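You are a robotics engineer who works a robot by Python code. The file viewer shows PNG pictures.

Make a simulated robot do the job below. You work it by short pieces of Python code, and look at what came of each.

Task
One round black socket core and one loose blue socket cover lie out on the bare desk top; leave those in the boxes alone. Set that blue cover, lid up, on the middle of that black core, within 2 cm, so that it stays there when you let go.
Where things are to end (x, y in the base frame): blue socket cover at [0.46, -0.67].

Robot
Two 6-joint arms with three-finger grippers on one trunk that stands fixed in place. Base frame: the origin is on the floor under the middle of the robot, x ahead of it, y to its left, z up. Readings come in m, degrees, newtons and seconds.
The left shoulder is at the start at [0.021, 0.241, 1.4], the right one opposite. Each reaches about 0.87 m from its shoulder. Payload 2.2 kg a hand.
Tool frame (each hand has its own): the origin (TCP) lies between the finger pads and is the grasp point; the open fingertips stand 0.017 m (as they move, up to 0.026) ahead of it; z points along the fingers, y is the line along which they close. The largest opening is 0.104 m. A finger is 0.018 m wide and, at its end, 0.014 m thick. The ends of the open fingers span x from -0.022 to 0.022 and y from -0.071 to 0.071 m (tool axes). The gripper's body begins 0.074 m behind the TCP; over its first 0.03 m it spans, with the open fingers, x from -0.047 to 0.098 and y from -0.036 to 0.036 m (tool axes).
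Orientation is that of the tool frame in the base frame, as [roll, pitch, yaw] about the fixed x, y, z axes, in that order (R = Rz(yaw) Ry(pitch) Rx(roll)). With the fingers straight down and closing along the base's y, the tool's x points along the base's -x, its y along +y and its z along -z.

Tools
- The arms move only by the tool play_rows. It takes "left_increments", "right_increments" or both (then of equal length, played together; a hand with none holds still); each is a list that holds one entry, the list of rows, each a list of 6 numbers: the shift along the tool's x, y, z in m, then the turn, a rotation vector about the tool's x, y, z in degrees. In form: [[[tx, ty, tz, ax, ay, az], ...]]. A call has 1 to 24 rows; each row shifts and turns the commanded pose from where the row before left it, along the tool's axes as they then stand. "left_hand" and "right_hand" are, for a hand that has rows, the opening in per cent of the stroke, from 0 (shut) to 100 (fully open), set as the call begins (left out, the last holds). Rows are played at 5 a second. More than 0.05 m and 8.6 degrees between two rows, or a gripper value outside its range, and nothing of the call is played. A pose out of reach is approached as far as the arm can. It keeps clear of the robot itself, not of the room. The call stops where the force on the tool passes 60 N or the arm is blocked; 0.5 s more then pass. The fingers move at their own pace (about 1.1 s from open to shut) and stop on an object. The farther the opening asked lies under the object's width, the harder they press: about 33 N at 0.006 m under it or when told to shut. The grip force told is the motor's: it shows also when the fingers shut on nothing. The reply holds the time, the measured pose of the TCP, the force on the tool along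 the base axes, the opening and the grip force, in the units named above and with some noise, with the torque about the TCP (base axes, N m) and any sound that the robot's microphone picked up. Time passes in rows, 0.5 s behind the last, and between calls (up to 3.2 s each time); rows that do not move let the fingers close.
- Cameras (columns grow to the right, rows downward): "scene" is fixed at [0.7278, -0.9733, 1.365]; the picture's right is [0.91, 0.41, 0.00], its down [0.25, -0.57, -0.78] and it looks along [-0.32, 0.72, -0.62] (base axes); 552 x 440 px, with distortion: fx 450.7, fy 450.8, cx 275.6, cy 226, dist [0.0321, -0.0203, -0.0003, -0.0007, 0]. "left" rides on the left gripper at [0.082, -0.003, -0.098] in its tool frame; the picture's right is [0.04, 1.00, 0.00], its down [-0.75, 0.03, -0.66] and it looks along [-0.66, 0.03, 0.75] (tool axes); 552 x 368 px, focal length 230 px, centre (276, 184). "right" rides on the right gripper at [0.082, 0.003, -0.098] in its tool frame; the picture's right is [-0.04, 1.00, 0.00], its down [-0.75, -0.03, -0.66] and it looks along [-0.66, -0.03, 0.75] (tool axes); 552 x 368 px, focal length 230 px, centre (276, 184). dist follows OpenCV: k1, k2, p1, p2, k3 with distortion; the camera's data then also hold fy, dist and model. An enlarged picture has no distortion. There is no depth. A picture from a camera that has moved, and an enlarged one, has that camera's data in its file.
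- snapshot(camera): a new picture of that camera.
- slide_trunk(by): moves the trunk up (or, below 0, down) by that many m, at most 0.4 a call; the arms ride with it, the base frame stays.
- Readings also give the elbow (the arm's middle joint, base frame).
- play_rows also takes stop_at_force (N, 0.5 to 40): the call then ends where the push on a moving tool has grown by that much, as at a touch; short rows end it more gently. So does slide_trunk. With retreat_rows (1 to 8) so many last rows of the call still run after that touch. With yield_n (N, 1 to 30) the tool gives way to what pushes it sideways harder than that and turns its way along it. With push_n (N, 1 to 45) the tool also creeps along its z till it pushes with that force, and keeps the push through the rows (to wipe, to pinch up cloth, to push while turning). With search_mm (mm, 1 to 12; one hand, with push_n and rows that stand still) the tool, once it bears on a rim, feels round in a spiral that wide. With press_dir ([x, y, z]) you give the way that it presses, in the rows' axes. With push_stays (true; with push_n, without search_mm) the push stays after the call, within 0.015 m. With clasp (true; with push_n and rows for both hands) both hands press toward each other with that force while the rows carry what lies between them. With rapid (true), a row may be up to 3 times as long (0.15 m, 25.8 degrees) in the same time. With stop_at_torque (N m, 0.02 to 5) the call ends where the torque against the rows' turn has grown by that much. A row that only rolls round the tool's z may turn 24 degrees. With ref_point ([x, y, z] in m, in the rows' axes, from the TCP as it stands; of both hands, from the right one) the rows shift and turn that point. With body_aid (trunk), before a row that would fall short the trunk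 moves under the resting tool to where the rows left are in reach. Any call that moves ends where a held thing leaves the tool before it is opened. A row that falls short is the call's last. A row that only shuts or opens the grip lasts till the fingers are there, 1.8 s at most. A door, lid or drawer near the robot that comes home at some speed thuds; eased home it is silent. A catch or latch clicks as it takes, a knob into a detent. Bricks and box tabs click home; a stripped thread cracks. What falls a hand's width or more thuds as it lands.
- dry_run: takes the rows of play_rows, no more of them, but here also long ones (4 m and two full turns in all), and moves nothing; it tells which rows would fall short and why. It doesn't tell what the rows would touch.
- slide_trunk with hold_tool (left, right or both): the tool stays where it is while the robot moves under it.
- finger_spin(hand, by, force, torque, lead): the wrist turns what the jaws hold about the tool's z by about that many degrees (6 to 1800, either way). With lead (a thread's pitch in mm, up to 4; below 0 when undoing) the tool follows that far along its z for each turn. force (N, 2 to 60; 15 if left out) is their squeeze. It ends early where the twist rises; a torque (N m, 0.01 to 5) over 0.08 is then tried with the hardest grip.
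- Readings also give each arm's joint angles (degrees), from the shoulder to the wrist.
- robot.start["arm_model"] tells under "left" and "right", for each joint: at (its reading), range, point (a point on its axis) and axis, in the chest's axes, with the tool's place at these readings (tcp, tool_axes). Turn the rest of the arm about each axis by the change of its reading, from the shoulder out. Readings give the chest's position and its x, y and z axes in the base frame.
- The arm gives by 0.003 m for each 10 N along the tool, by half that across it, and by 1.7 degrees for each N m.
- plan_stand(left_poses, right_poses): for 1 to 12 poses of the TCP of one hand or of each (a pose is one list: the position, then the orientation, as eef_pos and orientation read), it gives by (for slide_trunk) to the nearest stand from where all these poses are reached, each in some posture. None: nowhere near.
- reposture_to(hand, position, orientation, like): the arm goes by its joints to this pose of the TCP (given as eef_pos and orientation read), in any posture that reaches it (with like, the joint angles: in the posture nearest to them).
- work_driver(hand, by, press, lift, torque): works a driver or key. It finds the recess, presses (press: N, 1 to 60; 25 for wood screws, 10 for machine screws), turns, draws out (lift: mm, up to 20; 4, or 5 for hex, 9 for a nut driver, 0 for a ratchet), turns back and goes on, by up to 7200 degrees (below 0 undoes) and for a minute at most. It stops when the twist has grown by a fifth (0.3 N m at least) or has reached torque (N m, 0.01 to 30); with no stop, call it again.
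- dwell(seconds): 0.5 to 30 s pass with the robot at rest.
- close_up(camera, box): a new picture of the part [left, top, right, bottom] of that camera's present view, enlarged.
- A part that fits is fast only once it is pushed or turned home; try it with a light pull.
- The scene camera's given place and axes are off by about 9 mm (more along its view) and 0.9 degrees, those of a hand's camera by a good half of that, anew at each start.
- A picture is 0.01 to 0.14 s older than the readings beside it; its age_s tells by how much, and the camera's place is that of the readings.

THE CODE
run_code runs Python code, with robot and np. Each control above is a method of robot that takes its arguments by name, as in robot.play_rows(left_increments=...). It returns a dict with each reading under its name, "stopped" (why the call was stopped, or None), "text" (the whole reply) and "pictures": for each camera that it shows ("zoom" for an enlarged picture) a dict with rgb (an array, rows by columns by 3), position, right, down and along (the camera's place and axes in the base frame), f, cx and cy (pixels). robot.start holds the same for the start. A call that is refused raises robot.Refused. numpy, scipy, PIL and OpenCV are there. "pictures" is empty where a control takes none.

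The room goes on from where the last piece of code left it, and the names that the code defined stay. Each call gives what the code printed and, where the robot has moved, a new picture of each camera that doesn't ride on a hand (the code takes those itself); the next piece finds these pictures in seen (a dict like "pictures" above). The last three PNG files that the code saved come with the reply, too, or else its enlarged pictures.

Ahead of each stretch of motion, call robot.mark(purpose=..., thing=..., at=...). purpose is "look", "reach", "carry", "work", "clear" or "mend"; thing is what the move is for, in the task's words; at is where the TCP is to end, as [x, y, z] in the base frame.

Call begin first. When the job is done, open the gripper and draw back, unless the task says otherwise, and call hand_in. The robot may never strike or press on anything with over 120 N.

Request:
begin()

```text
The code runs in /workdir/runs/start0.
clock: 0.0
left_eef_pos: [0.5004, 0.2417, 0.9932]
left_orientation: [-180.0, 0.1, -180.0]
left_force: [0.0, -0.3, -0.7]
left_moment: [-0.02, 0.0, 0.02]
left_width: 0.1041
left_finger_force: 0.0
left_joint angles: [26.2, 0.0, 0.0, 88.2, 0.0, -114.2, 0.0]
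left_elbow: [0.1983, 0.2411, 1.1009]
right_eef_pos: [0.2965, -0.3438, 1.0491]
right_orientation: [179.7, 0.0, -179.9]
right_force: [-0.1, 1.0, -0.5]
right_moment: [0.01, 0.01, 0.02]
right_width: 0.1042
right_finger_force: 0.1
right_joint angles: [-4.8, 42.5, 0.0, 132.2, 48.2, -115.2, 30.2]
right_elbow: [0.0281, -0.4735, 1.146]
trunk travel left (down, up): [-0.592, 0.15]
chest position: [0.0025, -0.0006, 1.3995]
chest axes: [[1.0, -0.0002, -0.0055], [0.0002, 1.0, 0.0001], [0.0055, -0.0001, 1.0]]
at 0 s; pictures: scene
```

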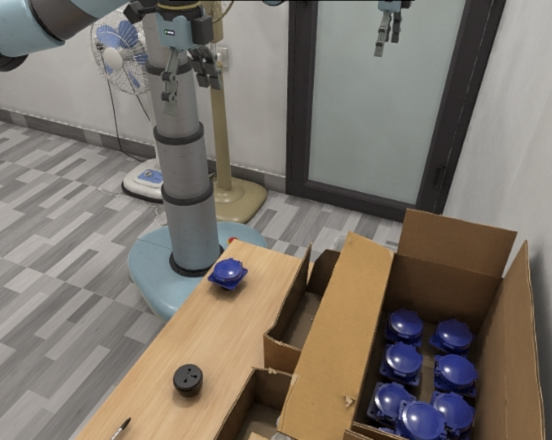

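```python
from PIL import Image
import json
print(robot.start.keys())
print({k:(v if k!='rgb' else v.shape) for k,v in robot.start['pictures']['scene'].items()})
print(robot.start['arm_model'])
def save(p,name,scale=1):
    im=Image.fromarray(np.asarray(p['rgb']).astype(np.uint8))
    if scale!=1: im=im.resize((int(im.width*scale),int(im.height*scale)),Image.LANCZOS)
    im.save(name)
z1=robot.close_up(camera='scene',box=[188,240,268,304])
print(z1['text'])
pz1=z1['pictures']['zoom']; save(pz1,'z1.png')
z2=robot.close_up(camera='scene',box=[148,348,228,412])
pz2=z2['pictures']['zoom']; save(pz2,'z2.png')
r=robot.snapshot(camera='right'); pr0=r['pictures']['right']; save(pr0,'r0.png',2)
for p in (pz1,pz2,pr0): print({k:(v if k!='rgb' else v.shape) for k,v in p.items()})
```

```text
dict_keys(['stopped', 'text', 'clock', 'left_eef_pos', 'left_orientation', 'left_force', 'left_moment', 'left_width', 'left_finger_force', 'left_joint angles', 'left_elbow', 'right_eef_pos', 'right_orientation', 'right_force', 'right_moment', 'right_width', 'right_finger_force', 'right_joint angles', 'right_elbow', 'trunk travel left (down, up)', 'chest position', 'chest axes', 'pictures', 'arm_model'])
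{'position': array([ 0.7278, -0.9733,  1.365 ]), 'right': array([0.9126, 0.4088, 0.    ]), 'down': array([ 0.2534, -0.5657, -0.7847]), 'along': array([-0.3208,  0.7161, -0.6199]), 'f': 450.7, 'cx': 275.6, 'cy': 226.0, 'fy': 450.8, 'dist': array([ 0.0321, -0.0203, -0.0003, -0.0007,  0.    ]), 'model': 'radial', 'age_s': 0.119, 'rgb': (440, 552, 3)}
{'left': {'at': [26.25, -0.01, 0.0, 88.21, -0.02, -114.16, -0.01], 'range': [[-66.0, 170.0], [-23.0, 147.0], [0.0, 0.0], [2.0, 144.0], [-164.0, 164.0], [-115.0, 115.0], [-172.0, 172.0]], 'point': [[0.0196, 0.1703, 0.0002], [0.0196, 0.2413, 0.0002], [0.0651, 0.2413, -0.0921], [0.1987, 0.2412, -0.2941], [0.3036, 0.2412, -0.2797], [0.4997, 0.2412, -0.1905], [0.5, 0.2412, -0.2455]], 'axis': [[0.0, -1.0, 0.0001], [0.8967, 0.0, 0.4425], [0.0, 0.0, 0.0], [-0.0001, -1.0, 0.0003], [-0.9101, 0.0, -0.4144], [0.0001, -1.0, 0.0], [-0.0055, 0.0, 1.0]], 'slides': [False, False, False, False, False, False, False], 'tcp': [0.5008, 0.2412, -0.4026], 'tool_axes': [[-1.0, 0.0002, -0.0055], [0.0001, 1.0, 0.0], [0.0055, 0.0, -1.0]]}, 'right': {'at': [-4.78, 42.47, 0.0, 132.16, 48.18, -115.17, 30.16], 'range': [[-66.0, 170.0], [-23.0, 147.0], [0.0, 0.0], [2.0, 144.0], [-164.0, 164.0], [-115.0, 115.0], [-172.0, 172.0]], 'point': [[0.0196, -0.1701, 0.0003], [0.0196, -0.2411, 0.0003], [0.0133, -0.3106, -0.0754], [0.0289, -0.4728, -0.2545], [0.1269, -0.4421, -0.229], [0.2949, -0.3445, -0.136], [0.2953, -0.3443, -0.191]], 'axis': [[0.0, -1.0, 0.0001], [-0.9966, 0.0, 0.0829], [0.0, 0.0, 0.0], [0.056, -0.7376, 0.6729], [0.7798, 0.4532, 0.4319], [0.502, -0.8649, 0.0011], [0.0069, 0.0027, -1.0]], 'slides': [False, False, False, False, False, False, False], 'tcp': [0.2964, -0.3439, -0.3481], 'tool_axes': [[-1.0, 0.0005, -0.0069], [0.0004, 1.0, 0.0027], [0.0069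, 0.0027, -1.0]]}}
6.90 times; it has an f, cx and cy of its own
{'position': array([ 0.7278, -0.9733,  1.365 ]), 'right': array([0.9126, 0.4088, 0.    ]), 'down': array([ 0.2534, -0.5657, -0.7847]), 'along': array([-0.3208,  0.7161, -0.6199]), 'f': 3112.0, 'cx': 604.1, 'cy': -95.8, 'age_s': 0.119, 'rgb': (443, 552, 3)}
{'position': array([ 0.7278, -0.9733,  1.365 ]), 'right': array([0.9126, 0.4088, 0.    ]), 'down': array([ 0.2534, -0.5657, -0.7847]), 'along': array([-0.3208,  0.7161, -0.6199]), 'f': 3124.7, 'cx': 880.0, 'cy': -841.0, 'age_s': 0.119, 'rgb': (443, 552, 3)}
{'position': array([ 0.215 , -0.3412,  1.1465]), 'right': array([0.041 , 0.9992, 0.0029]), 'down': array([ 0.7532, -0.0328,  0.6569]), 'along': array([ 0.6565, -0.0247, -0.7539]), 'f': 230.3, 'cx': 276.0, 'cy': 184.0, 'age_s': 0.051, 'rgb': (368, 552, 3)}
at 0 s; pictures: z1.png, z2.png, r0.png
```

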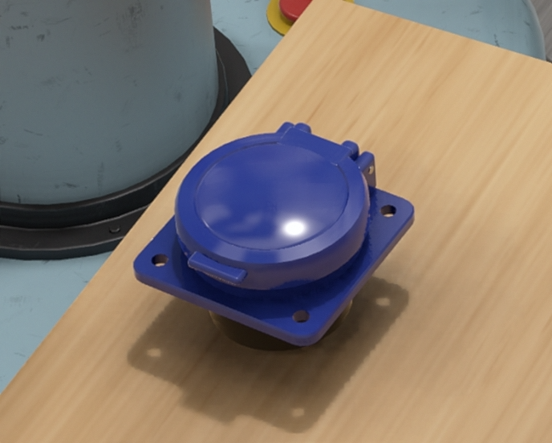

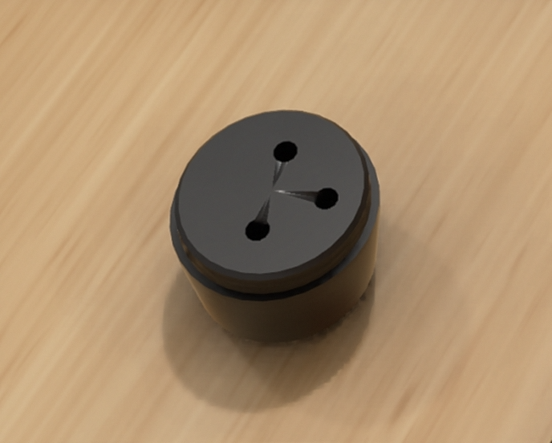

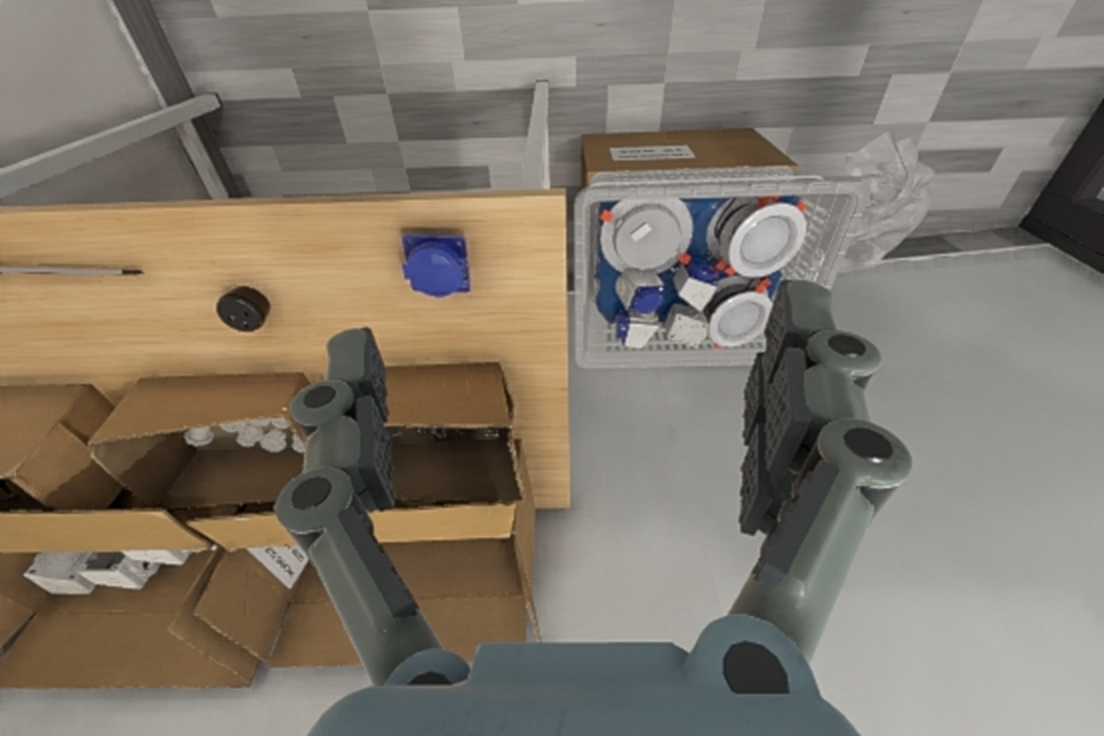

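```python
z=robot.close_up(camera='right',box=[172,100,264,162]); pr1=z['pictures']['zoom']; save(pr1,'z1.png',2)
z=robot.close_up(camera='right',box=[76,124,168,186]); pr2=z['pictures']['zoom']; save(pr2,'z2.png',2)
r=robot.snapshot(camera='left'); pl0=r['pictures']['left']; save(pl0,'l0.png',2)
for p in (pr1,pr2,pl0): print({k:(v if k!='rgb' else v.shape) for k,v in p.items()})
```

```text
{'position': array([ 0.215 , -0.3412,  1.1465]), 'right': array([0.041 , 0.9992, 0.0029]), 'down': array([ 0.7532, -0.0328,  0.6569]), 'along': array([ 0.6565, -0.0247, -0.7539]), 'f': 1366.9, 'cx': 620.3, 'cy': 498.6, 'age_s': 0.051, 'rgb': (368, 552, 3)}
{'position': array([ 0.215 , -0.3412,  1.1465]), 'right': array([0.041 , 0.9992, 0.0029]), 'down': array([ 0.7532, -0.0328,  0.6569]), 'along': array([ 0.6565, -0.0247, -0.7539]), 'f': 1366.9, 'cx': 1190.1, 'cy': 356.1, 'age_s': 0.051, 'rgb': (368, 552, 3)}
{'position': array([0.4188, 0.2374, 1.0914]), 'right': array([-3.990e-02,  9.992e-01,  7.000e-04]), 'down': array([0.7537, 0.0296, 0.6567]), 'along': array([ 0.656 ,  0.0267, -0.7542]), 'f': 230.3, 'cx': 276.0, 'cy': 184.0, 'age_s': 0.02, 'rgb': (368, 552, 3)}
at 0 s; pictures: z1.png, z2.png, l0.png
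```

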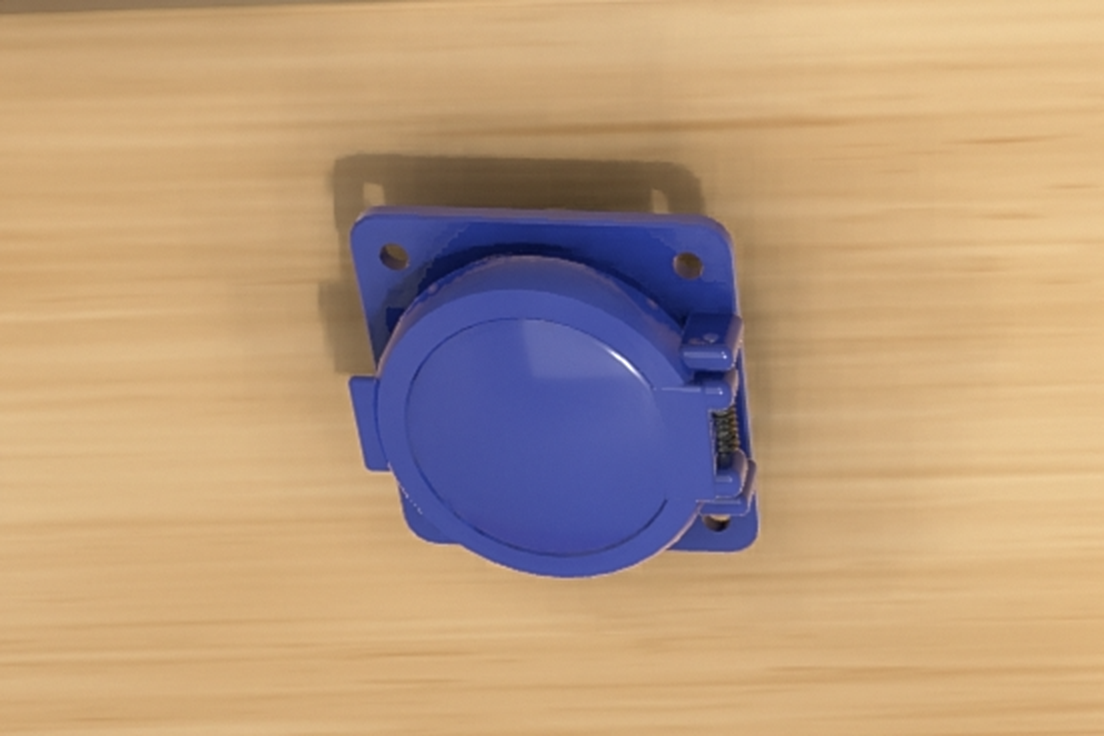

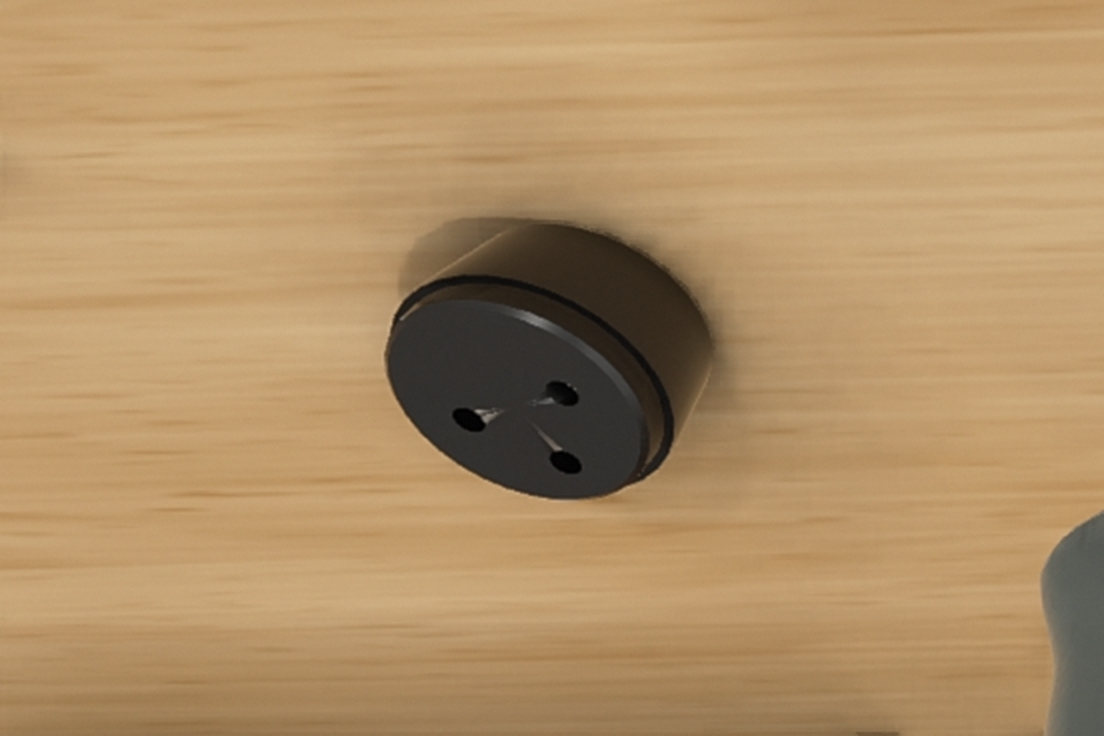

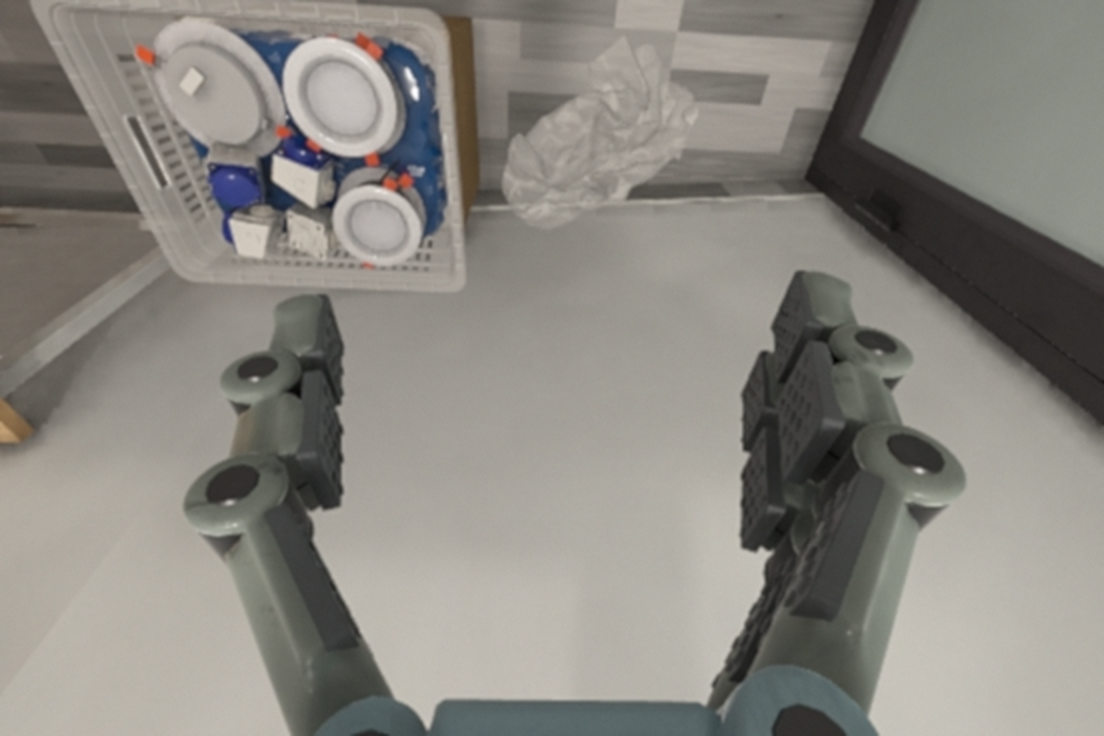

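```python
def ray(p,u,v,s=1):
    u=(u+0.5)/s-0.5; v=(v+0.5)/s-0.5
    d=np.array(p['along'])+np.array(p['right'])*(u-p['cx'])/p['f']+np.array(p['down'])*(v-p['cy'])/p.get('fy',p['f'])
    return np.array(p['position'],float),d/np.linalg.norm(d)
def tri(*rays):
    A=np.zeros((3,3));b=np.zeros(3)
    for o,d in rays:
        M=np.eye(3)-np.outer(d,d);A+=M;b+=M@o
    x=np.linalg.solve(A,b)
    return x,[round(float(np.linalg.norm(np.cross(x-o,d))),4) for o,d in rays]
def onz(r,z):
    o,d=r; return o+d*(z-o[2])/d[2]
def proj(p,X,s=1):
    v=np.array(X)-p['position']; a=v@p['along']
    return ((p['cx']+p['f']*(v@p['right'])/a+0.5)*s-0.5,(p['cy']+p.get('fy',p['f'])*(v@p['down'])/a+.5)*s-.5)
np.set_printoptions(precision=4,suppress=True)
print('cover holes')
for a,b in [((160,260),(394,256)),((388,211),(716,520))]:
    print(tri(ray(pz1,*a),ray(pr1,*b,s=2)))
print('lid centre',tri(ray(pz1,271,194),ray(pr1,541,436,s=2)))
print('core holes')
for a,b in [((285,152),(561,393)),((326,198),(565,461)),((257,230),(469,419)),((275,191),(521,406))]:
    print(tri(ray(pz2,*a),ray(pr2,*b,s=2)))
ps=robot.start['pictures']['scene']
print('desk corner',tri(ray(pz1,313,-3),ray(pr0,566,194,s=2)))
print('pen tip',tri(ray(ps,130,418),ray(pr0,143,272,s=2)))
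```

```text
cover holes
(array([ 0.383 , -0.4753,  0.7764]), [0.008, 0.008])
(array([ 0.4289, -0.4348,  0.7774]), [0.0066, 0.0066])
lid centre (array([ 0.4053, -0.4547,  0.7916]), [0.0069, 0.0069])
core holes
(array([ 0.452 , -0.6553,  0.7721]), [0.0085, 0.0085])
(array([ 0.4659, -0.6612,  0.7717]), [0.0082, 0.0082])
(array([ 0.4568, -0.6737,  0.7714]), [0.0086, 0.0086])
(array([ 0.4549, -0.6639,  0.7711]), [0.0085, 0.0085])
desk corner (array([ 0.3542, -0.3398,  0.7555]), [0.0077, 0.0077])
pen tip (array([ 0.4114, -0.7479,  0.7533]), [0.0103, 0.0103])
at 0 s; pictures: none, as the robot has not moved
```

```python
zf=0.777
print('right cam')
H=[onz(ray(pr1,*b,s=2),zf) for b in [(394,256),(688,265),(716,520)]]
print(H, np.linalg.norm(H[0]-H[1]),np.linalg.norm(H[2]-H[1]), np.degrees(np.arctan2(*(H[1]-H[0])[[1,0]])),np.degrees(np.arctan2(*(H[2]-H[1])[[1,0]])))
for b in [(375,216),(710,224),(351,240),(403,520),(733,250),(758,530),(730,551),(440,543)]: print(b,onz(ray(pr1,*b,s=2),zf))
print('lid')
for b in [(378,420),(565,577),(535,288),(349,377),(366,470),(745,505),(730,345)]: print(b,onz(ray(pr1,*b,s=2),0.792))
print('scene')
H=[onz(ray(pz1,*b),zf) for b in [(160,260),(301,316),(388,211)]]
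print(H, np.linalg.norm(H[0]-H[1]),np.linalg.norm(H[2]-H[1]), np.degrees(np.arctan2(*(H[1]-H[0])[[1,0]])),np.degrees(np.arctan2(*(H[2]-H[1])[[1,0]])))
print('core')
for b in [(176,205),(366,175),(285,111),(262,275)]: print(b,onz(ray(pz2,*b),0.772))
z=robot.close_up(camera='scene',box=[360,295,490,440]); save(z['pictures']['zoom'],'z1.png',2)
z=robot.close_up(camera='scene',box=[130,0,260,110]); pzh=z['pictures']['zoom']; save(pzh,'z2.png',2)
save(pz1,'z3.png',2)
```

```text
right cam
[array([ 0.389 , -0.4701,  0.777 ]), array([ 0.3922, -0.4278,  0.777 ]), array([ 0.4348, -0.4308,  0.777 ])] 0.04240393356798796 0.04265197604248648 85.67451051615306 -4.110042355632829
(375, 216) [ 0.3828 -0.4713  0.777 ]
(710, 224) [ 0.3861 -0.4235  0.777 ]
(351, 240) [ 0.3863 -0.4757  0.777 ]
(403, 520) [ 0.4327 -0.4794  0.777 ]
(733, 250) [ 0.3902 -0.4209  0.777 ]
(758, 530) [ 0.4368 -0.4246  0.777 ]
(730, 551) [ 0.4404 -0.4296  0.777 ]
(440, 543) [ 0.437  -0.4746  0.777 ]
lid
(378, 420) [ 0.4072 -0.4734  0.792 ]
(565, 577) [ 0.4348 -0.4517  0.792 ]
(535, 288) [ 0.3876 -0.4463  0.792 ]
(349, 377) [ 0.4001 -0.4758  0.792 ]
(366, 470) [ 0.4152 -0.4772  0.792 ]
(745, 505) [ 0.4235 -0.4225  0.792 ]
(730, 345) [ 0.3975 -0.4204  0.792 ]
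scene
[array([ 0.3781, -0.4819,  0.777 ]), array([ 0.4222, -0.4847,  0.777 ]), array([ 0.4249, -0.4404,  0.777 ])] 0.044211137985721245 0.044369977990519935 -3.6447626046328874 86.5104121020205
core
(176, 205) [ 0.4311 -0.6813  0.772 ]
(366, 175) [ 0.4645 -0.6582  0.772 ]
(285, 111) [ 0.4397 -0.6517  0.772 ]
(262, 275) [ 0.4572 -0.6879  0.772 ]
at 0 s; pictures: z1.png, z2.png, z3.png
```

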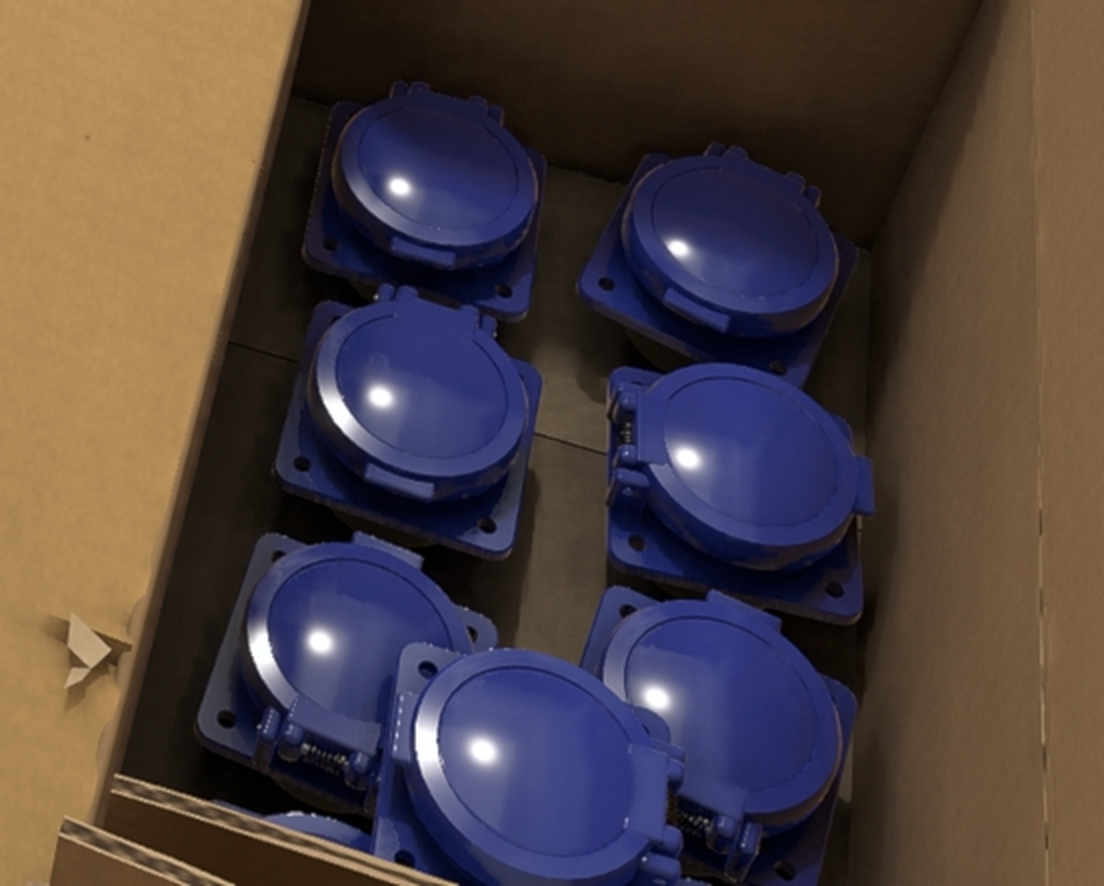

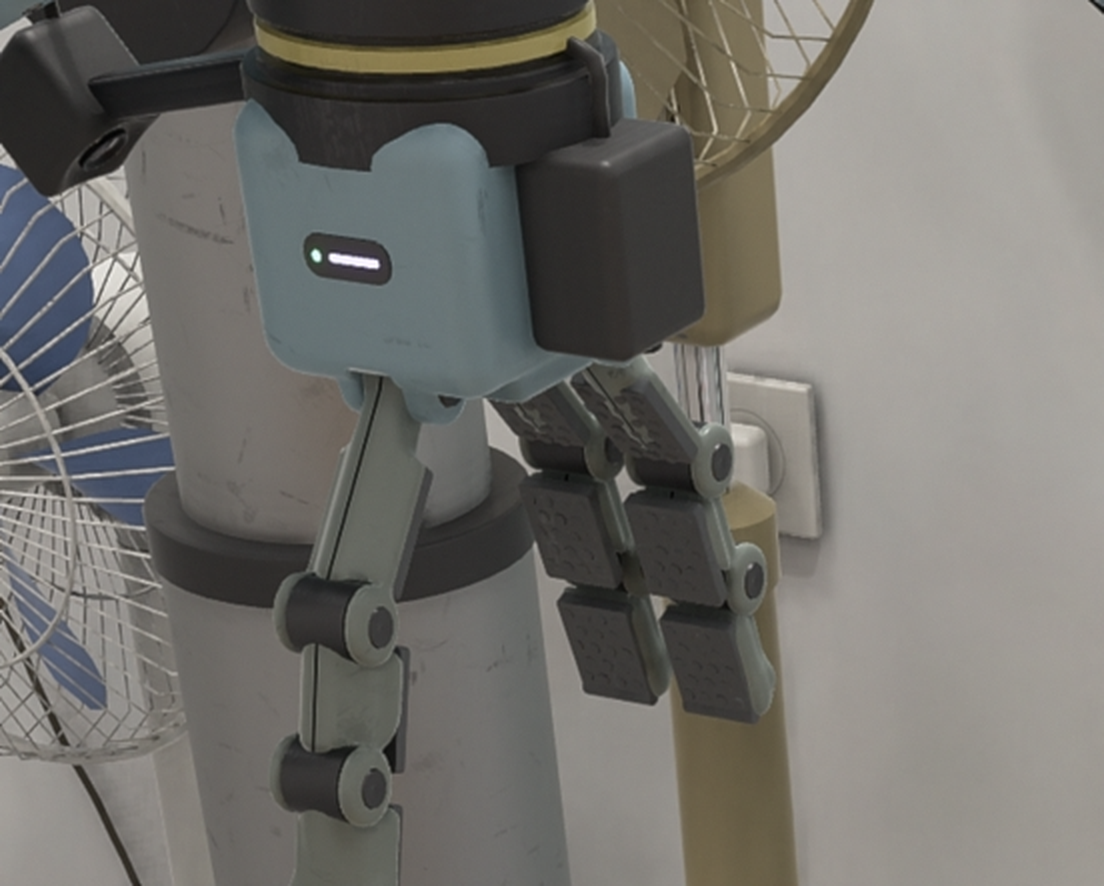

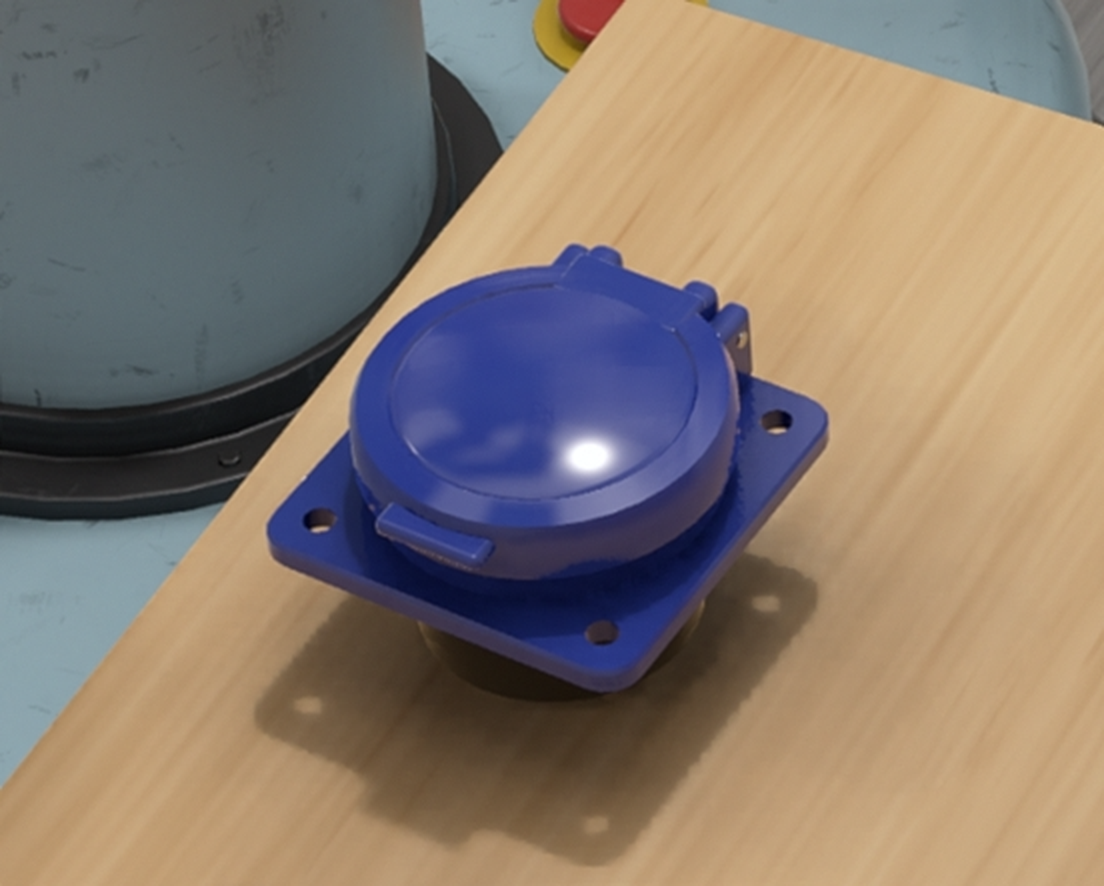

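```python
# shift the scene camera so that its rays meet the hand camera's on the flange holes
def closest(r1,r2):
    (o1,d1),(o2,d2)=r1,r2
    t=np.linalg.lstsq(np.c_[d1,-d2],o2-o1,rcond=None)[0]
    return o1+d1*t[0],o2+d2*t[1]
dl=np.mean([np.subtract(*closest(ray(pr1,*b,s=2),ray(pz1,*a,s=2))) for a,b in [((319,520),(394,256)),((777,421),(716,520))]],0)
print(dl)
def sh(p): q=dict(p); q['position']=p['position']+dl; return q
q=sh(pz1)
h0=tri(ray(q,319,520,2),ray(pr1,394,256,2))[0];h2=tri(ray(q,777,421,2),ray(pr1,716,520,2))[0]
c=(h0+h2)/2; a=np.radians(-3.9); Ro=np.array([[np.cos(a),-np.sin(a),0],[np.sin(a),np.cos(a),0],[0,0,1]])
print('centre',c)
for n,A,B in [('h0',(319,520),(394,256)),('tab -x',(378,521),(350,379)),('tab +x',(478,557),(367,469)),('hinge +x outer',(740,307),(742,508)),('hinge -x outer',(573,246),(728,349)),('lid c',(543,390),(541,436)),('lid corner +x',(676,331),(668,500)),('lid corner -x',(555,283),(655,389))]:
    X,e=tri(ray(q,*A,2),ray(pr1,*B,2)); print(n,Ro.T@(X-c),e)
z=robot.close_up(camera='scene',box=[170,230,370,440]); pzb=z['pictures']['zoom']; save(pzb,'z1.png',2)
z=robot.close_up(camera='right',box=[20,90,290,290]); prb=z['pictures']['zoom']; save(prb,'z2.png',2)
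```

```text
[0.0105 0.0098 0.0026]
centre [ 0.4112 -0.4501  0.7783]
h0 [-0.0218 -0.0216 -0.0003] [0.0008, 0.0008]
tab -x [-0.0078 -0.0275  0.0111] [0.0004, 0.0004]
tab +x [ 0.0072 -0.0274  0.0112] [0.0001, 0.0001]
hinge +x outer [0.0126 0.0281 0.012 ] [0.0007, 0.0007]
hinge -x outer [-0.0139  0.0282  0.0119] [0.0003, 0.0003]
lid c [-0.0005  0.0002  0.0143] [0.0003, 0.0003]
lid corner +x [0.0094 0.0176 0.0149] [0.0004, 0.0004]
lid corner -x [-0.0095  0.0177  0.0156] [0.0001, 0.0001]
at 0 s; pictures: z1.png, z2.png
```

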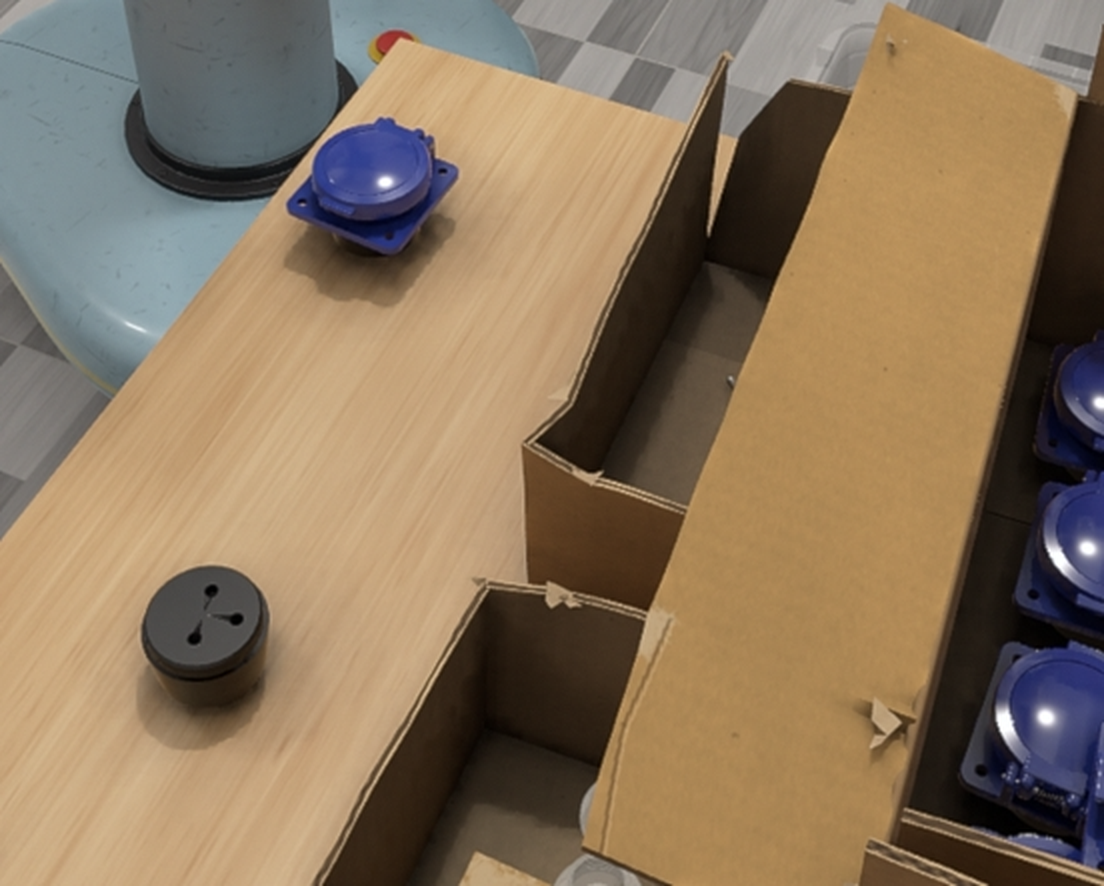

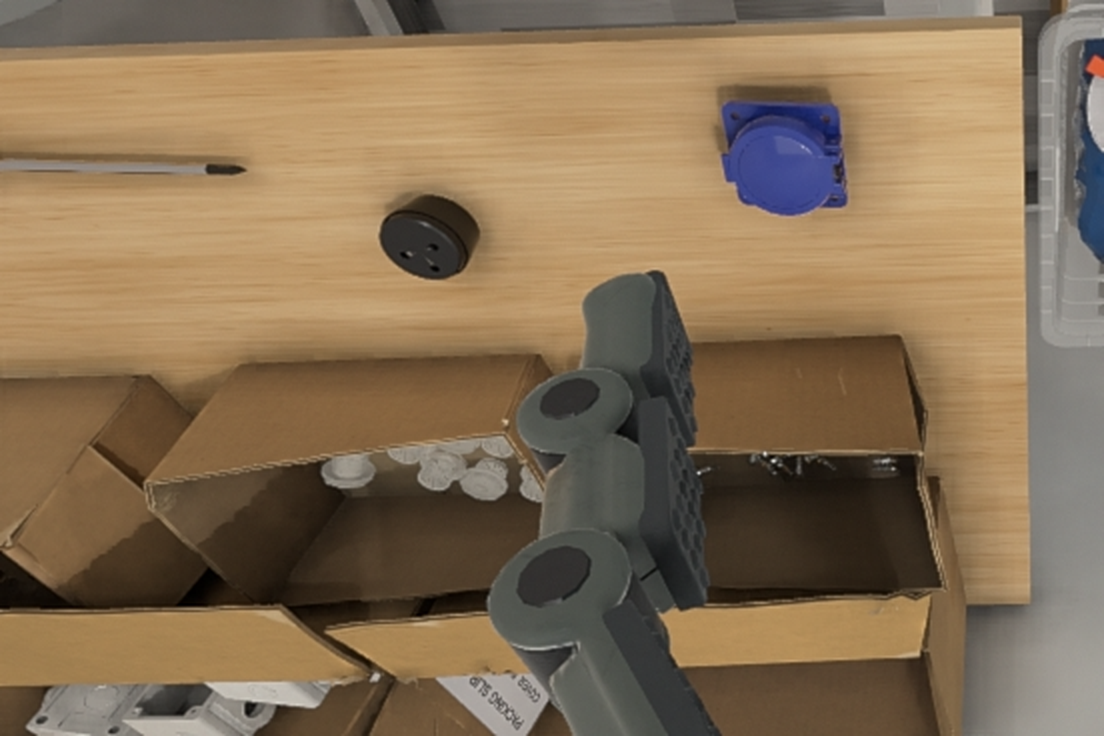

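```python
q=sh(pzb)
for n,A,B in [('box1 corner',(484,583),(508,432)),('box0 corner',(725,57),(921,453)),('desk corner',(398,41),(1021,29)),('flap',(888,5),(929,596)),('flap2',(583,850),(326,630))]:
    print(n,tri(ray(q,*A,2),ray(prb,*B,2)))
from scipy.spatial.transform import Rotation as Rot
def Rdown(yaw): return Rot.from_euler('z',yaw,degrees=True).as_matrix()@np.diag([-1.,1,-1])
def eul(R): return Rot.from_matrix(R).as_euler('xyz',degrees=True).tolist()
def Rof(o): return Rot.from_euler('xyz',o,degrees=True).as_matrix()
for yaw in (-4,-94,86):
    poses=[[0.41,-0.452,0.775]+eul(Rdown(yaw)),[0.41,-0.452,0.86]+eul(Rdown(yaw)),[0.46,-0.665,0.80]+eul(Rdown(yaw)),[0.46,-0.665,0.92]+eul(Rdown(yaw))]
    print(yaw,robot.plan_stand(right_poses=poses)['text'])
    p0=np.array(robot.start['right_eef_pos']);R0=Rof(robot.start['right_orientation'])
    rows=[]
    for P in [poses[1],poses[0],poses[1],poses[3],poses[2]]:
        R1=Rof(P[3:]);rows.append(list(R0.T@(np.array(P[:3])-p0))+list(Rot.from_matrix(R0.T@R1).as_rotvec(degrees=True)));p0=np.array(P[:3]);R0=R1
    print(robot.dry_run(right_increments=[rows])['text'])
```

```text
box1 corner (array([ 0.5562, -0.6323,  0.8149]), [0.0002, 0.0002])
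box0 corner (array([ 0.5468, -0.3916,  0.8519]), [0.0034, 0.0034])
desk corner (array([ 0.3609, -0.3357,  0.7569]), [0.0005, 0.0005])
flap (array([ 0.6105, -0.39  ,  0.8977]), [0.0049, 0.0049])
flap2 (array([ 0.6377, -0.7383,  0.8887]), [0.0017, 0.0017])
-4 by: -0.4
right hand would fall short: row 5 (row 5: the arm is stretched; short by 0.121 m and 0.0 degrees; the last pose is in reach with the trunk moved by -0.25 m; with body_aid the robot looks for a place from which the rows are in reach)
-94 by: -0.4
right hand would fall short: row 5 (row 5: the arm is stretched; short by 0.116 m and 0.0 degrees; the last pose is in reach with the trunk moved by -0.25 m; with body_aid the robot looks for a place from which the rows are in reach)
86 by: -0.4
right hand would fall short: row 5 (row 5: the arm is stretched; short by 0.119 m and 0.0 degrees; the last pose is in reach with the trunk moved by -0.25 m; with body_aid the robot looks for a place from which the rows are in reach)
at 0 s; pictures: scene
```

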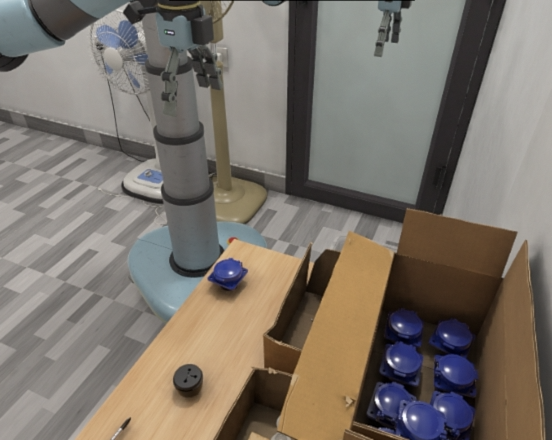

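```python
for n,A,B in [('lamp',(340,97),(768,239)),('lamp2',(378,222),(742,318)),('basket corner',(440,12),(868,184)),('box corner',(470,18),(753,129)),('bag',(622,40),(888,133))]:
    print(n,tri(ray(pl0,*A,2),ray(pr0,*B,2)))
print('wall foot',onz(ray(pl0,640,200,2),0))
state={'p':np.array(robot.start['right_eef_pos']),'R':Rof(robot.start['right_orientation'])}
def rows_from(poses,p0=None,R0=None):
    p0=state['p'] if p0 is None else p0; R0=state['R'] if R0 is None else R0
    rows=[]
    for p,R in poses:
        rows.append([float(x) for x in list(R0.T@(p-p0))+list(Rot.from_matrix(R0.T@R).as_rotvec(degrees=True))]);p0,R0=p,R
    return rows
def line(p1,R1,n):
    p0,R0=state['p'],state['R'];rv=Rot.from_matrix(R0.T@R1).as_rotvec()
    out=[]
    for i in range(1,n+1):
        t=i/n;s=3*t*t-2*t**3
        out.append((p0+(np.array(p1)-p0)*s,R0@Rot.from_rotvec(rv*s).as_matrix()))
    return out
P=line([0.410,-0.451,1.055],Rdown(-94),18)
rows=rows_from(P);print(np.abs(np.array(rows)).max(0))
print(robot.dry_run(right_increments=[rows])['text'])
```

```text
lamp (array([ 0.5485, -0.012 ,  0.465 ]), [0.0036, 0.0036])
lamp2 (array([ 0.7142, -0.008 ,  0.4423]), [0.0045, 0.0045])
basket corner (array([0.4666, 0.1149, 0.4612]), [0.0071, 0.0071])
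box corner (array([0.4967, 0.0903, 0.044 ]), [0.0032, 0.0032])
bag (array([0.5119, 0.3674, 0.0757]), [0.0003, 0.0003])
wall foot [0.8279 0.4632 0.    ]
[0.0129 0.0053 0.0005 0.019  0.0204 7.8094]
every row is in reach
at 0 s; pictures: scene
```

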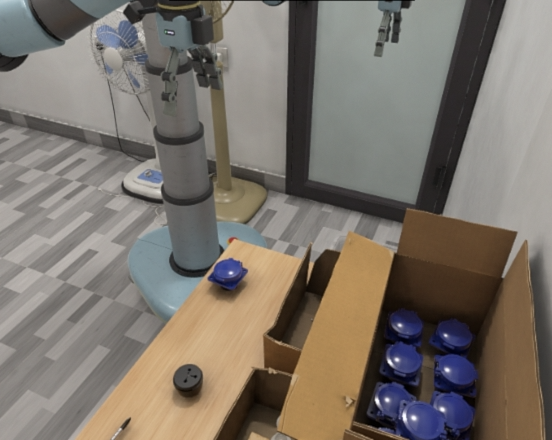

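```python
def play(P,**kw):
    r=robot.play_rows(right_increments=[rows_from(P)],**kw)
    state['p'],state['R']=P[-1]
    print({k:r[k] for k in r if k.startswith('right') or k in('stopped','clock','chest position')})
    return r
robot.mark(purpose='reach',thing='blue socket cover',at=[0.410,-0.451,0.789])
r1=play(line([0.410,-0.451,1.049],Rdown(-94),18),right_hand=88)
print(r1['text'])
s=robot.snapshot(camera='right');pa0=s['pictures']['right'];save(pa0,'a0.png',2)
def zoom(cam,pic,X,w=92):
    u,v=proj(pic,X);H,W=pic['rgb'].shape[:2];h=w*H/W
    l=int(np.clip(u-w/2,0,W-w));t=int(np.clip(v-h/2,0,H-h-1))
    return robot.close_up(camera=cam,box=[l,t,int(l+w),int(round(t+h))])['pictures']['zoom']
pa1=zoom('right',pa0,[0.41,-0.451,0.78]);save(pa1,'a1.png',2)
pa2=zoom('right',pa0,[0.46,-0.66,0.77]);save(pa2,'a2.png',2)
```

```text
{'stopped': None, 'clock': 4.1, 'right_eef_pos': [0.4091, -0.4513, 1.0505], 'right_orientation': [-179.8, 0.0, 85.6], 'right_force': [-0.6, -0.4, -0.8], 'right_moment': [0.01, -0.01, 0.0], 'right_width': 0.0922, 'right_finger_force': 0.0, 'right_joint angles': [13.8, 43.2, 0.0, 102.1, 46.0, -112.3, 103.2], 'right_elbow': [0.1093, -0.4763, 1.1648], "right joints allow a turn about the tool's z of": [60.0, -270.0], 'chest position': [0.0025, -0.0007, 1.3995]}
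clock: 4.1
left_eef_pos: [0.5007, 0.2415, 0.9928]
left_orientation: [-180.0, 0.1, -180.0]
left_force: [-0.3, 0.9, 0.9]
left_moment: [0.02, 0.01, -0.01]
left_width: 0.1041
left_finger_force: 0.0
left_joint angles: [26.3, 0.0, 0.0, 88.1, -0.1, -114.1, 0.0]
left_elbow: [0.1975, 0.2424, 1.1051]
right_eef_pos: [0.4091, -0.4513, 1.0505]
right_orientation: [-179.8, 0.0, 85.6]
right_force: [-0.6, -0.4, -0.8]
right_moment: [0.01, -0.01, 0.0]
right_width: 0.0922
right_finger_force: 0.0
right_joint angles: [13.8, 43.2, 0.0, 102.1, 46.0, -112.3, 103.2]
right_elbow: [0.1093, -0.4763, 1.1648]
right joints allow a turn about the tool's z of: [60.0, -270.0]
trunk travel left (down, up): [-0.592, 0.15]
chest position: [0.0025, -0.0007, 1.3995]
chest axes: [[1.0, 0.0, -0.0055], [0.0, 1.0, 0.0002], [0.0055, -0.0002, 1.0]]
at 4 s; pictures: scene, a0.png, a1.png, a2.png
```

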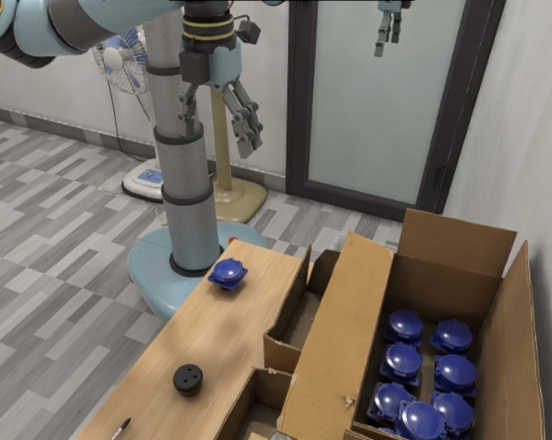

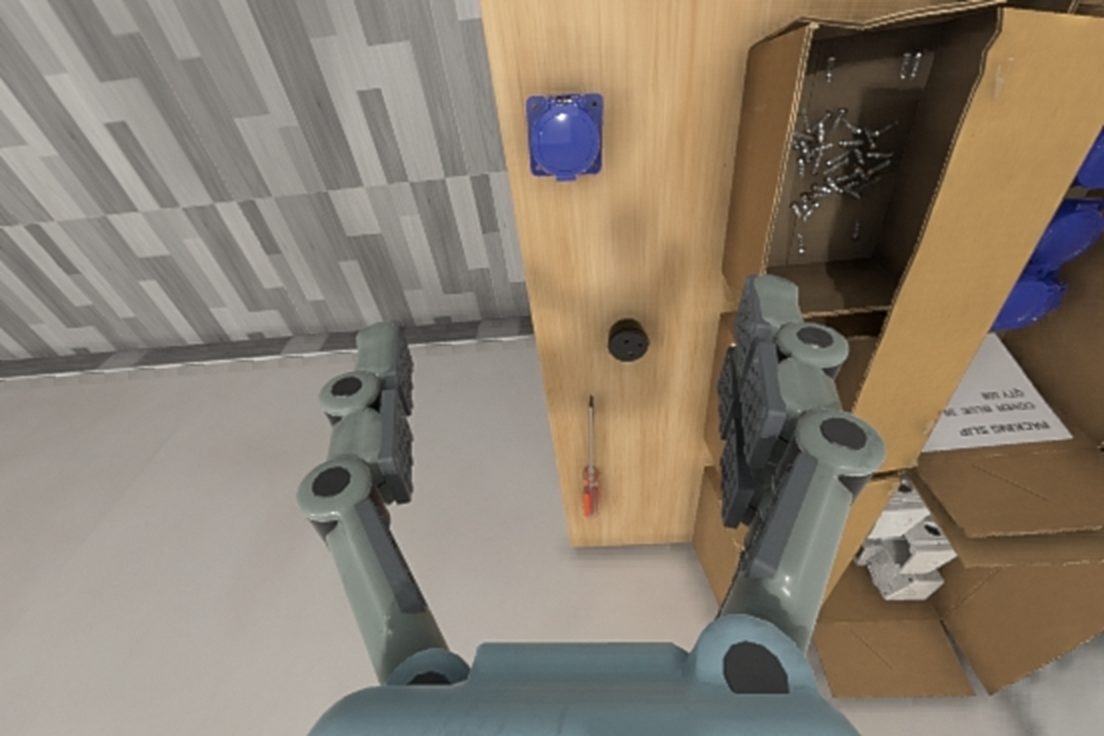

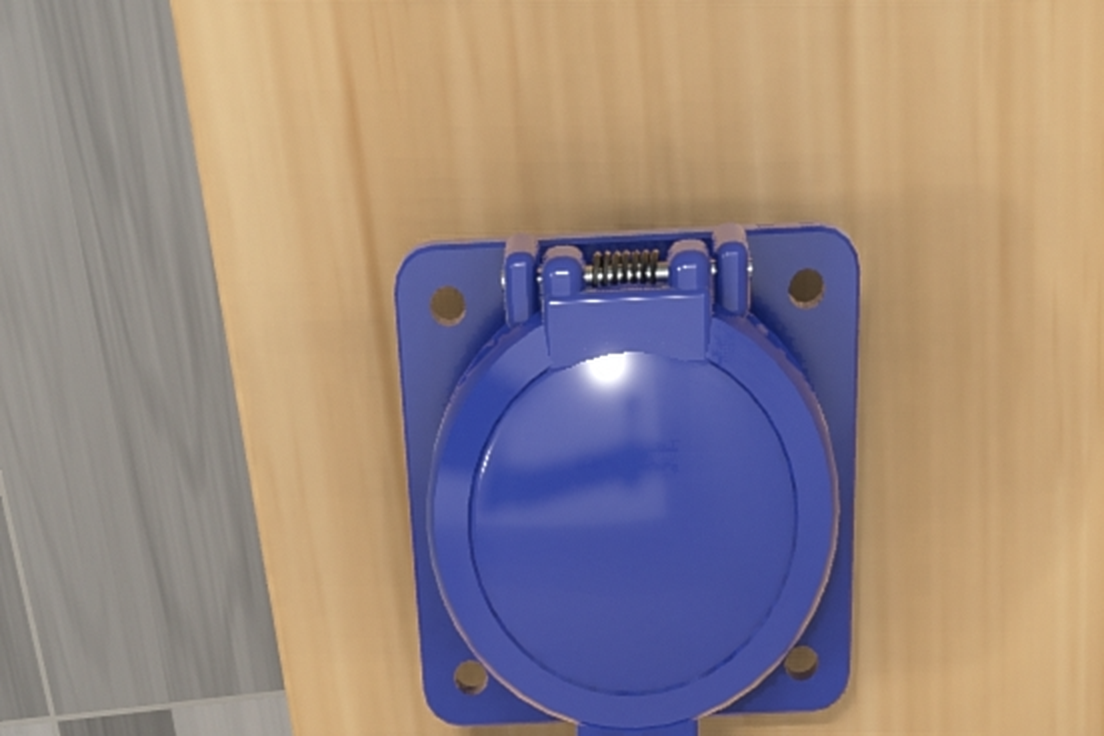

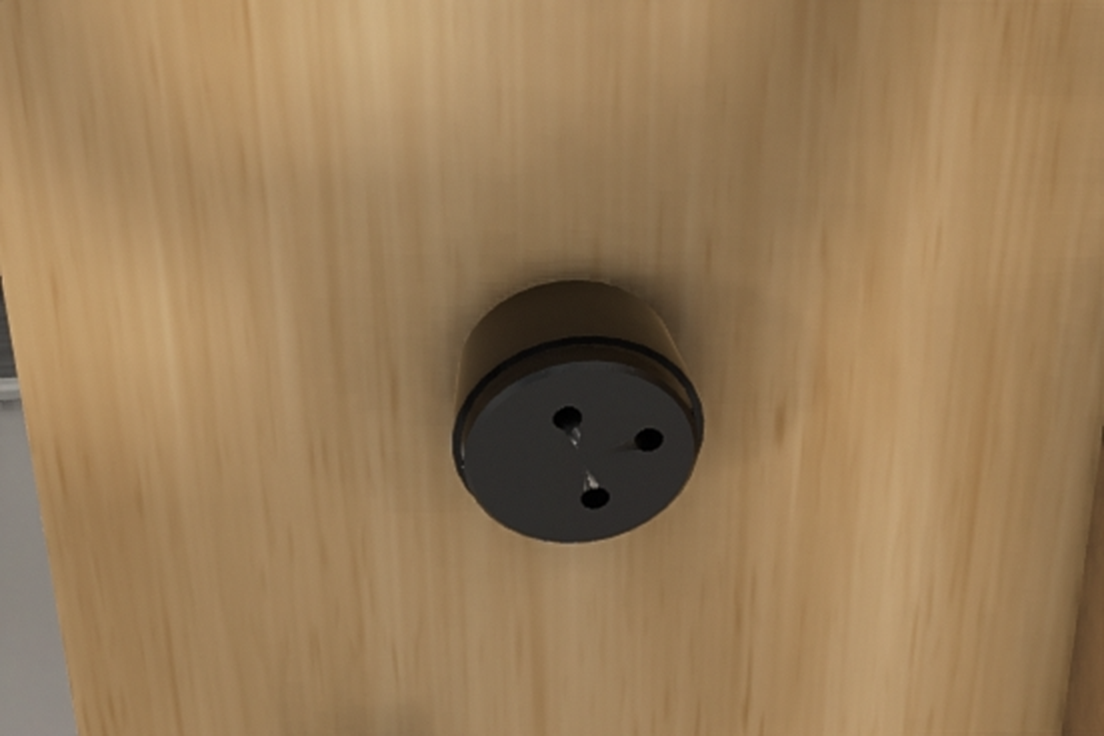

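```python
from scipy.optimize import least_squares
obs=[] # name, cam id, pic, u, v, scale, shot id
def add(cam,pic,s,shot,**k):
    for n,(u,v) in k.items(): obs.append((n,cam,pic,u,v,s,shot))
add('s',pz1,2,None,mm=(319,520),pm=(601,632),pp=(777,421))
add('s',pz2,1,None,c1=(285,152),c2=(326,198),c3=(257,230),cc=(275,191))
add('s',pzb,2,None,desk=(398,41))
add('r',pr1,2,0,mm=(394,256),mp=(688,265),pp=(716,520))
add('r',pr2,2,0,c1=(561,393),c2=(565,461),c3=(469,419),cc=(521,406))
add('r',prb,2,0,desk=(1021,29))
add('r',pa1,2,1,mp=(448,306),pp=(806,289),mm=(471,678),pm=(801,663))
add('r',pa2,2,1,c1=(567,418),c2=(649,439),c3=(595,497),cc=(581,455))
def adj(pic,w):
    M=np.c_[pic['right'],pic['down'],pic['along']];q=dict(pic)
    q['position']=pic['position']+M@w[:3];M2=M@Rot.from_rotvec(w[3:]).as_matrix()
    q['right'],q['down'],q['along']=M2.T;return q
def ba():
    names=sorted({o[0] for o in obs});shots=sorted({o[6] for o in obs if o[6] is not None})
    X0=[tri(*[ray(o[2],o[3],o[4],o[5]) for o in obs if o[0]==n])[0] for n in names]
    nc=12+6*len(shots)
    sig=np.r_[[0.006,0.006,0.01],[np.radians(.6)]*3,[0.003]*3,[np.radians(.35)]*3,np.tile([0.0004]*3+[np.radians(.08)]*3,len(shots))]
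    def f(x):
        res=list(x[:nc]/sig)
        for n,cam,pic,u,v,s,shot in obs:
            w=x[:6] if cam=='s' else x[6:12]+x[12+6*shots.index(shot):18+6*shots.index(shot)]
            i=names.index(n);pu,pv=proj(adj(pic,w),x[nc+3*i:nc+3*i+3],s);res+=[(pu-u)/s/1.2,(pv-v)/s/1.2]
        return np.array(res)
    sol=least_squares(f,np.r_[np.zeros(nc),np.ravel(X0)],x_scale=0.001)
    sd=np.sqrt(np.diag(np.linalg.inv(sol.jac.T@sol.jac)))
    pts={n:sol.x[nc+3*i:nc+3*i+3] for i,n in enumerate(names)}
    print('cost',sol.cost,'scene',sol.x[:6],'hand',sol.x[6:12],sd[6:12])
    for i,n in enumerate(names):print(n,pts[n],sd[nc+3*i:nc+3*i+3])
    return pts,sol.x[:6],sol.x[6:12]
pts,ws,wr=ba()
def cover():
    c=np.mean([pts[k] for k in('mm','mp','pm','pp')],0)
    dx=pts['pm']+pts['pp']-pts['mm']-pts['mp'];dy=pts['mp']+pts['pp']-pts['mm']-pts['pm']
    print('cover',c,np.degrees(np.arctan2(dx[1],dx[0])),np.degrees(np.arctan2(-dy[0],dy[1])),np.linalg.norm(dx)/2,np.linalg.norm(dy)/2);return c
cover()
```

```text
cost 6.563729448769085 scene [ 0.0012  0.0048  0.0064 -0.0099  0.0095  0.0027] hand [-0.0043 -0.0028 -0.0042  0.0058 -0.0055 -0.0031] [0.0015 0.0025 0.0025 0.0048 0.0036 0.004 ]
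c1 [ 0.4556 -0.6631  0.7659] [0.0022 0.0027 0.0059]
c2 [ 0.4696 -0.6692  0.7658] [0.0023 0.0028 0.0059]
c3 [ 0.4603 -0.6815  0.7657] [0.0023 0.0029 0.0059]
cc [ 0.4584 -0.6718  0.7652] [0.0022 0.0028 0.0059]
desk [ 0.3604 -0.3426  0.7379] [0.0015 0.0019 0.0069]
mm [ 0.3878 -0.4818  0.7644] [0.0013 0.0009 0.006 ]
mp [ 0.391  -0.4378  0.7645] [0.0013 0.0008 0.0059]
pm [ 0.4317 -0.4848  0.7646] [0.0017 0.0011 0.0059]
pp [ 0.435  -0.4409  0.7647] [0.0018 0.001  0.006 ]
cover [ 0.4114 -0.4613  0.7646] -4.032878479994833 -4.210225791369799 0.04403869277569252 0.04409425201653279
at 4 s; pictures: none, as the robot has not moved
```

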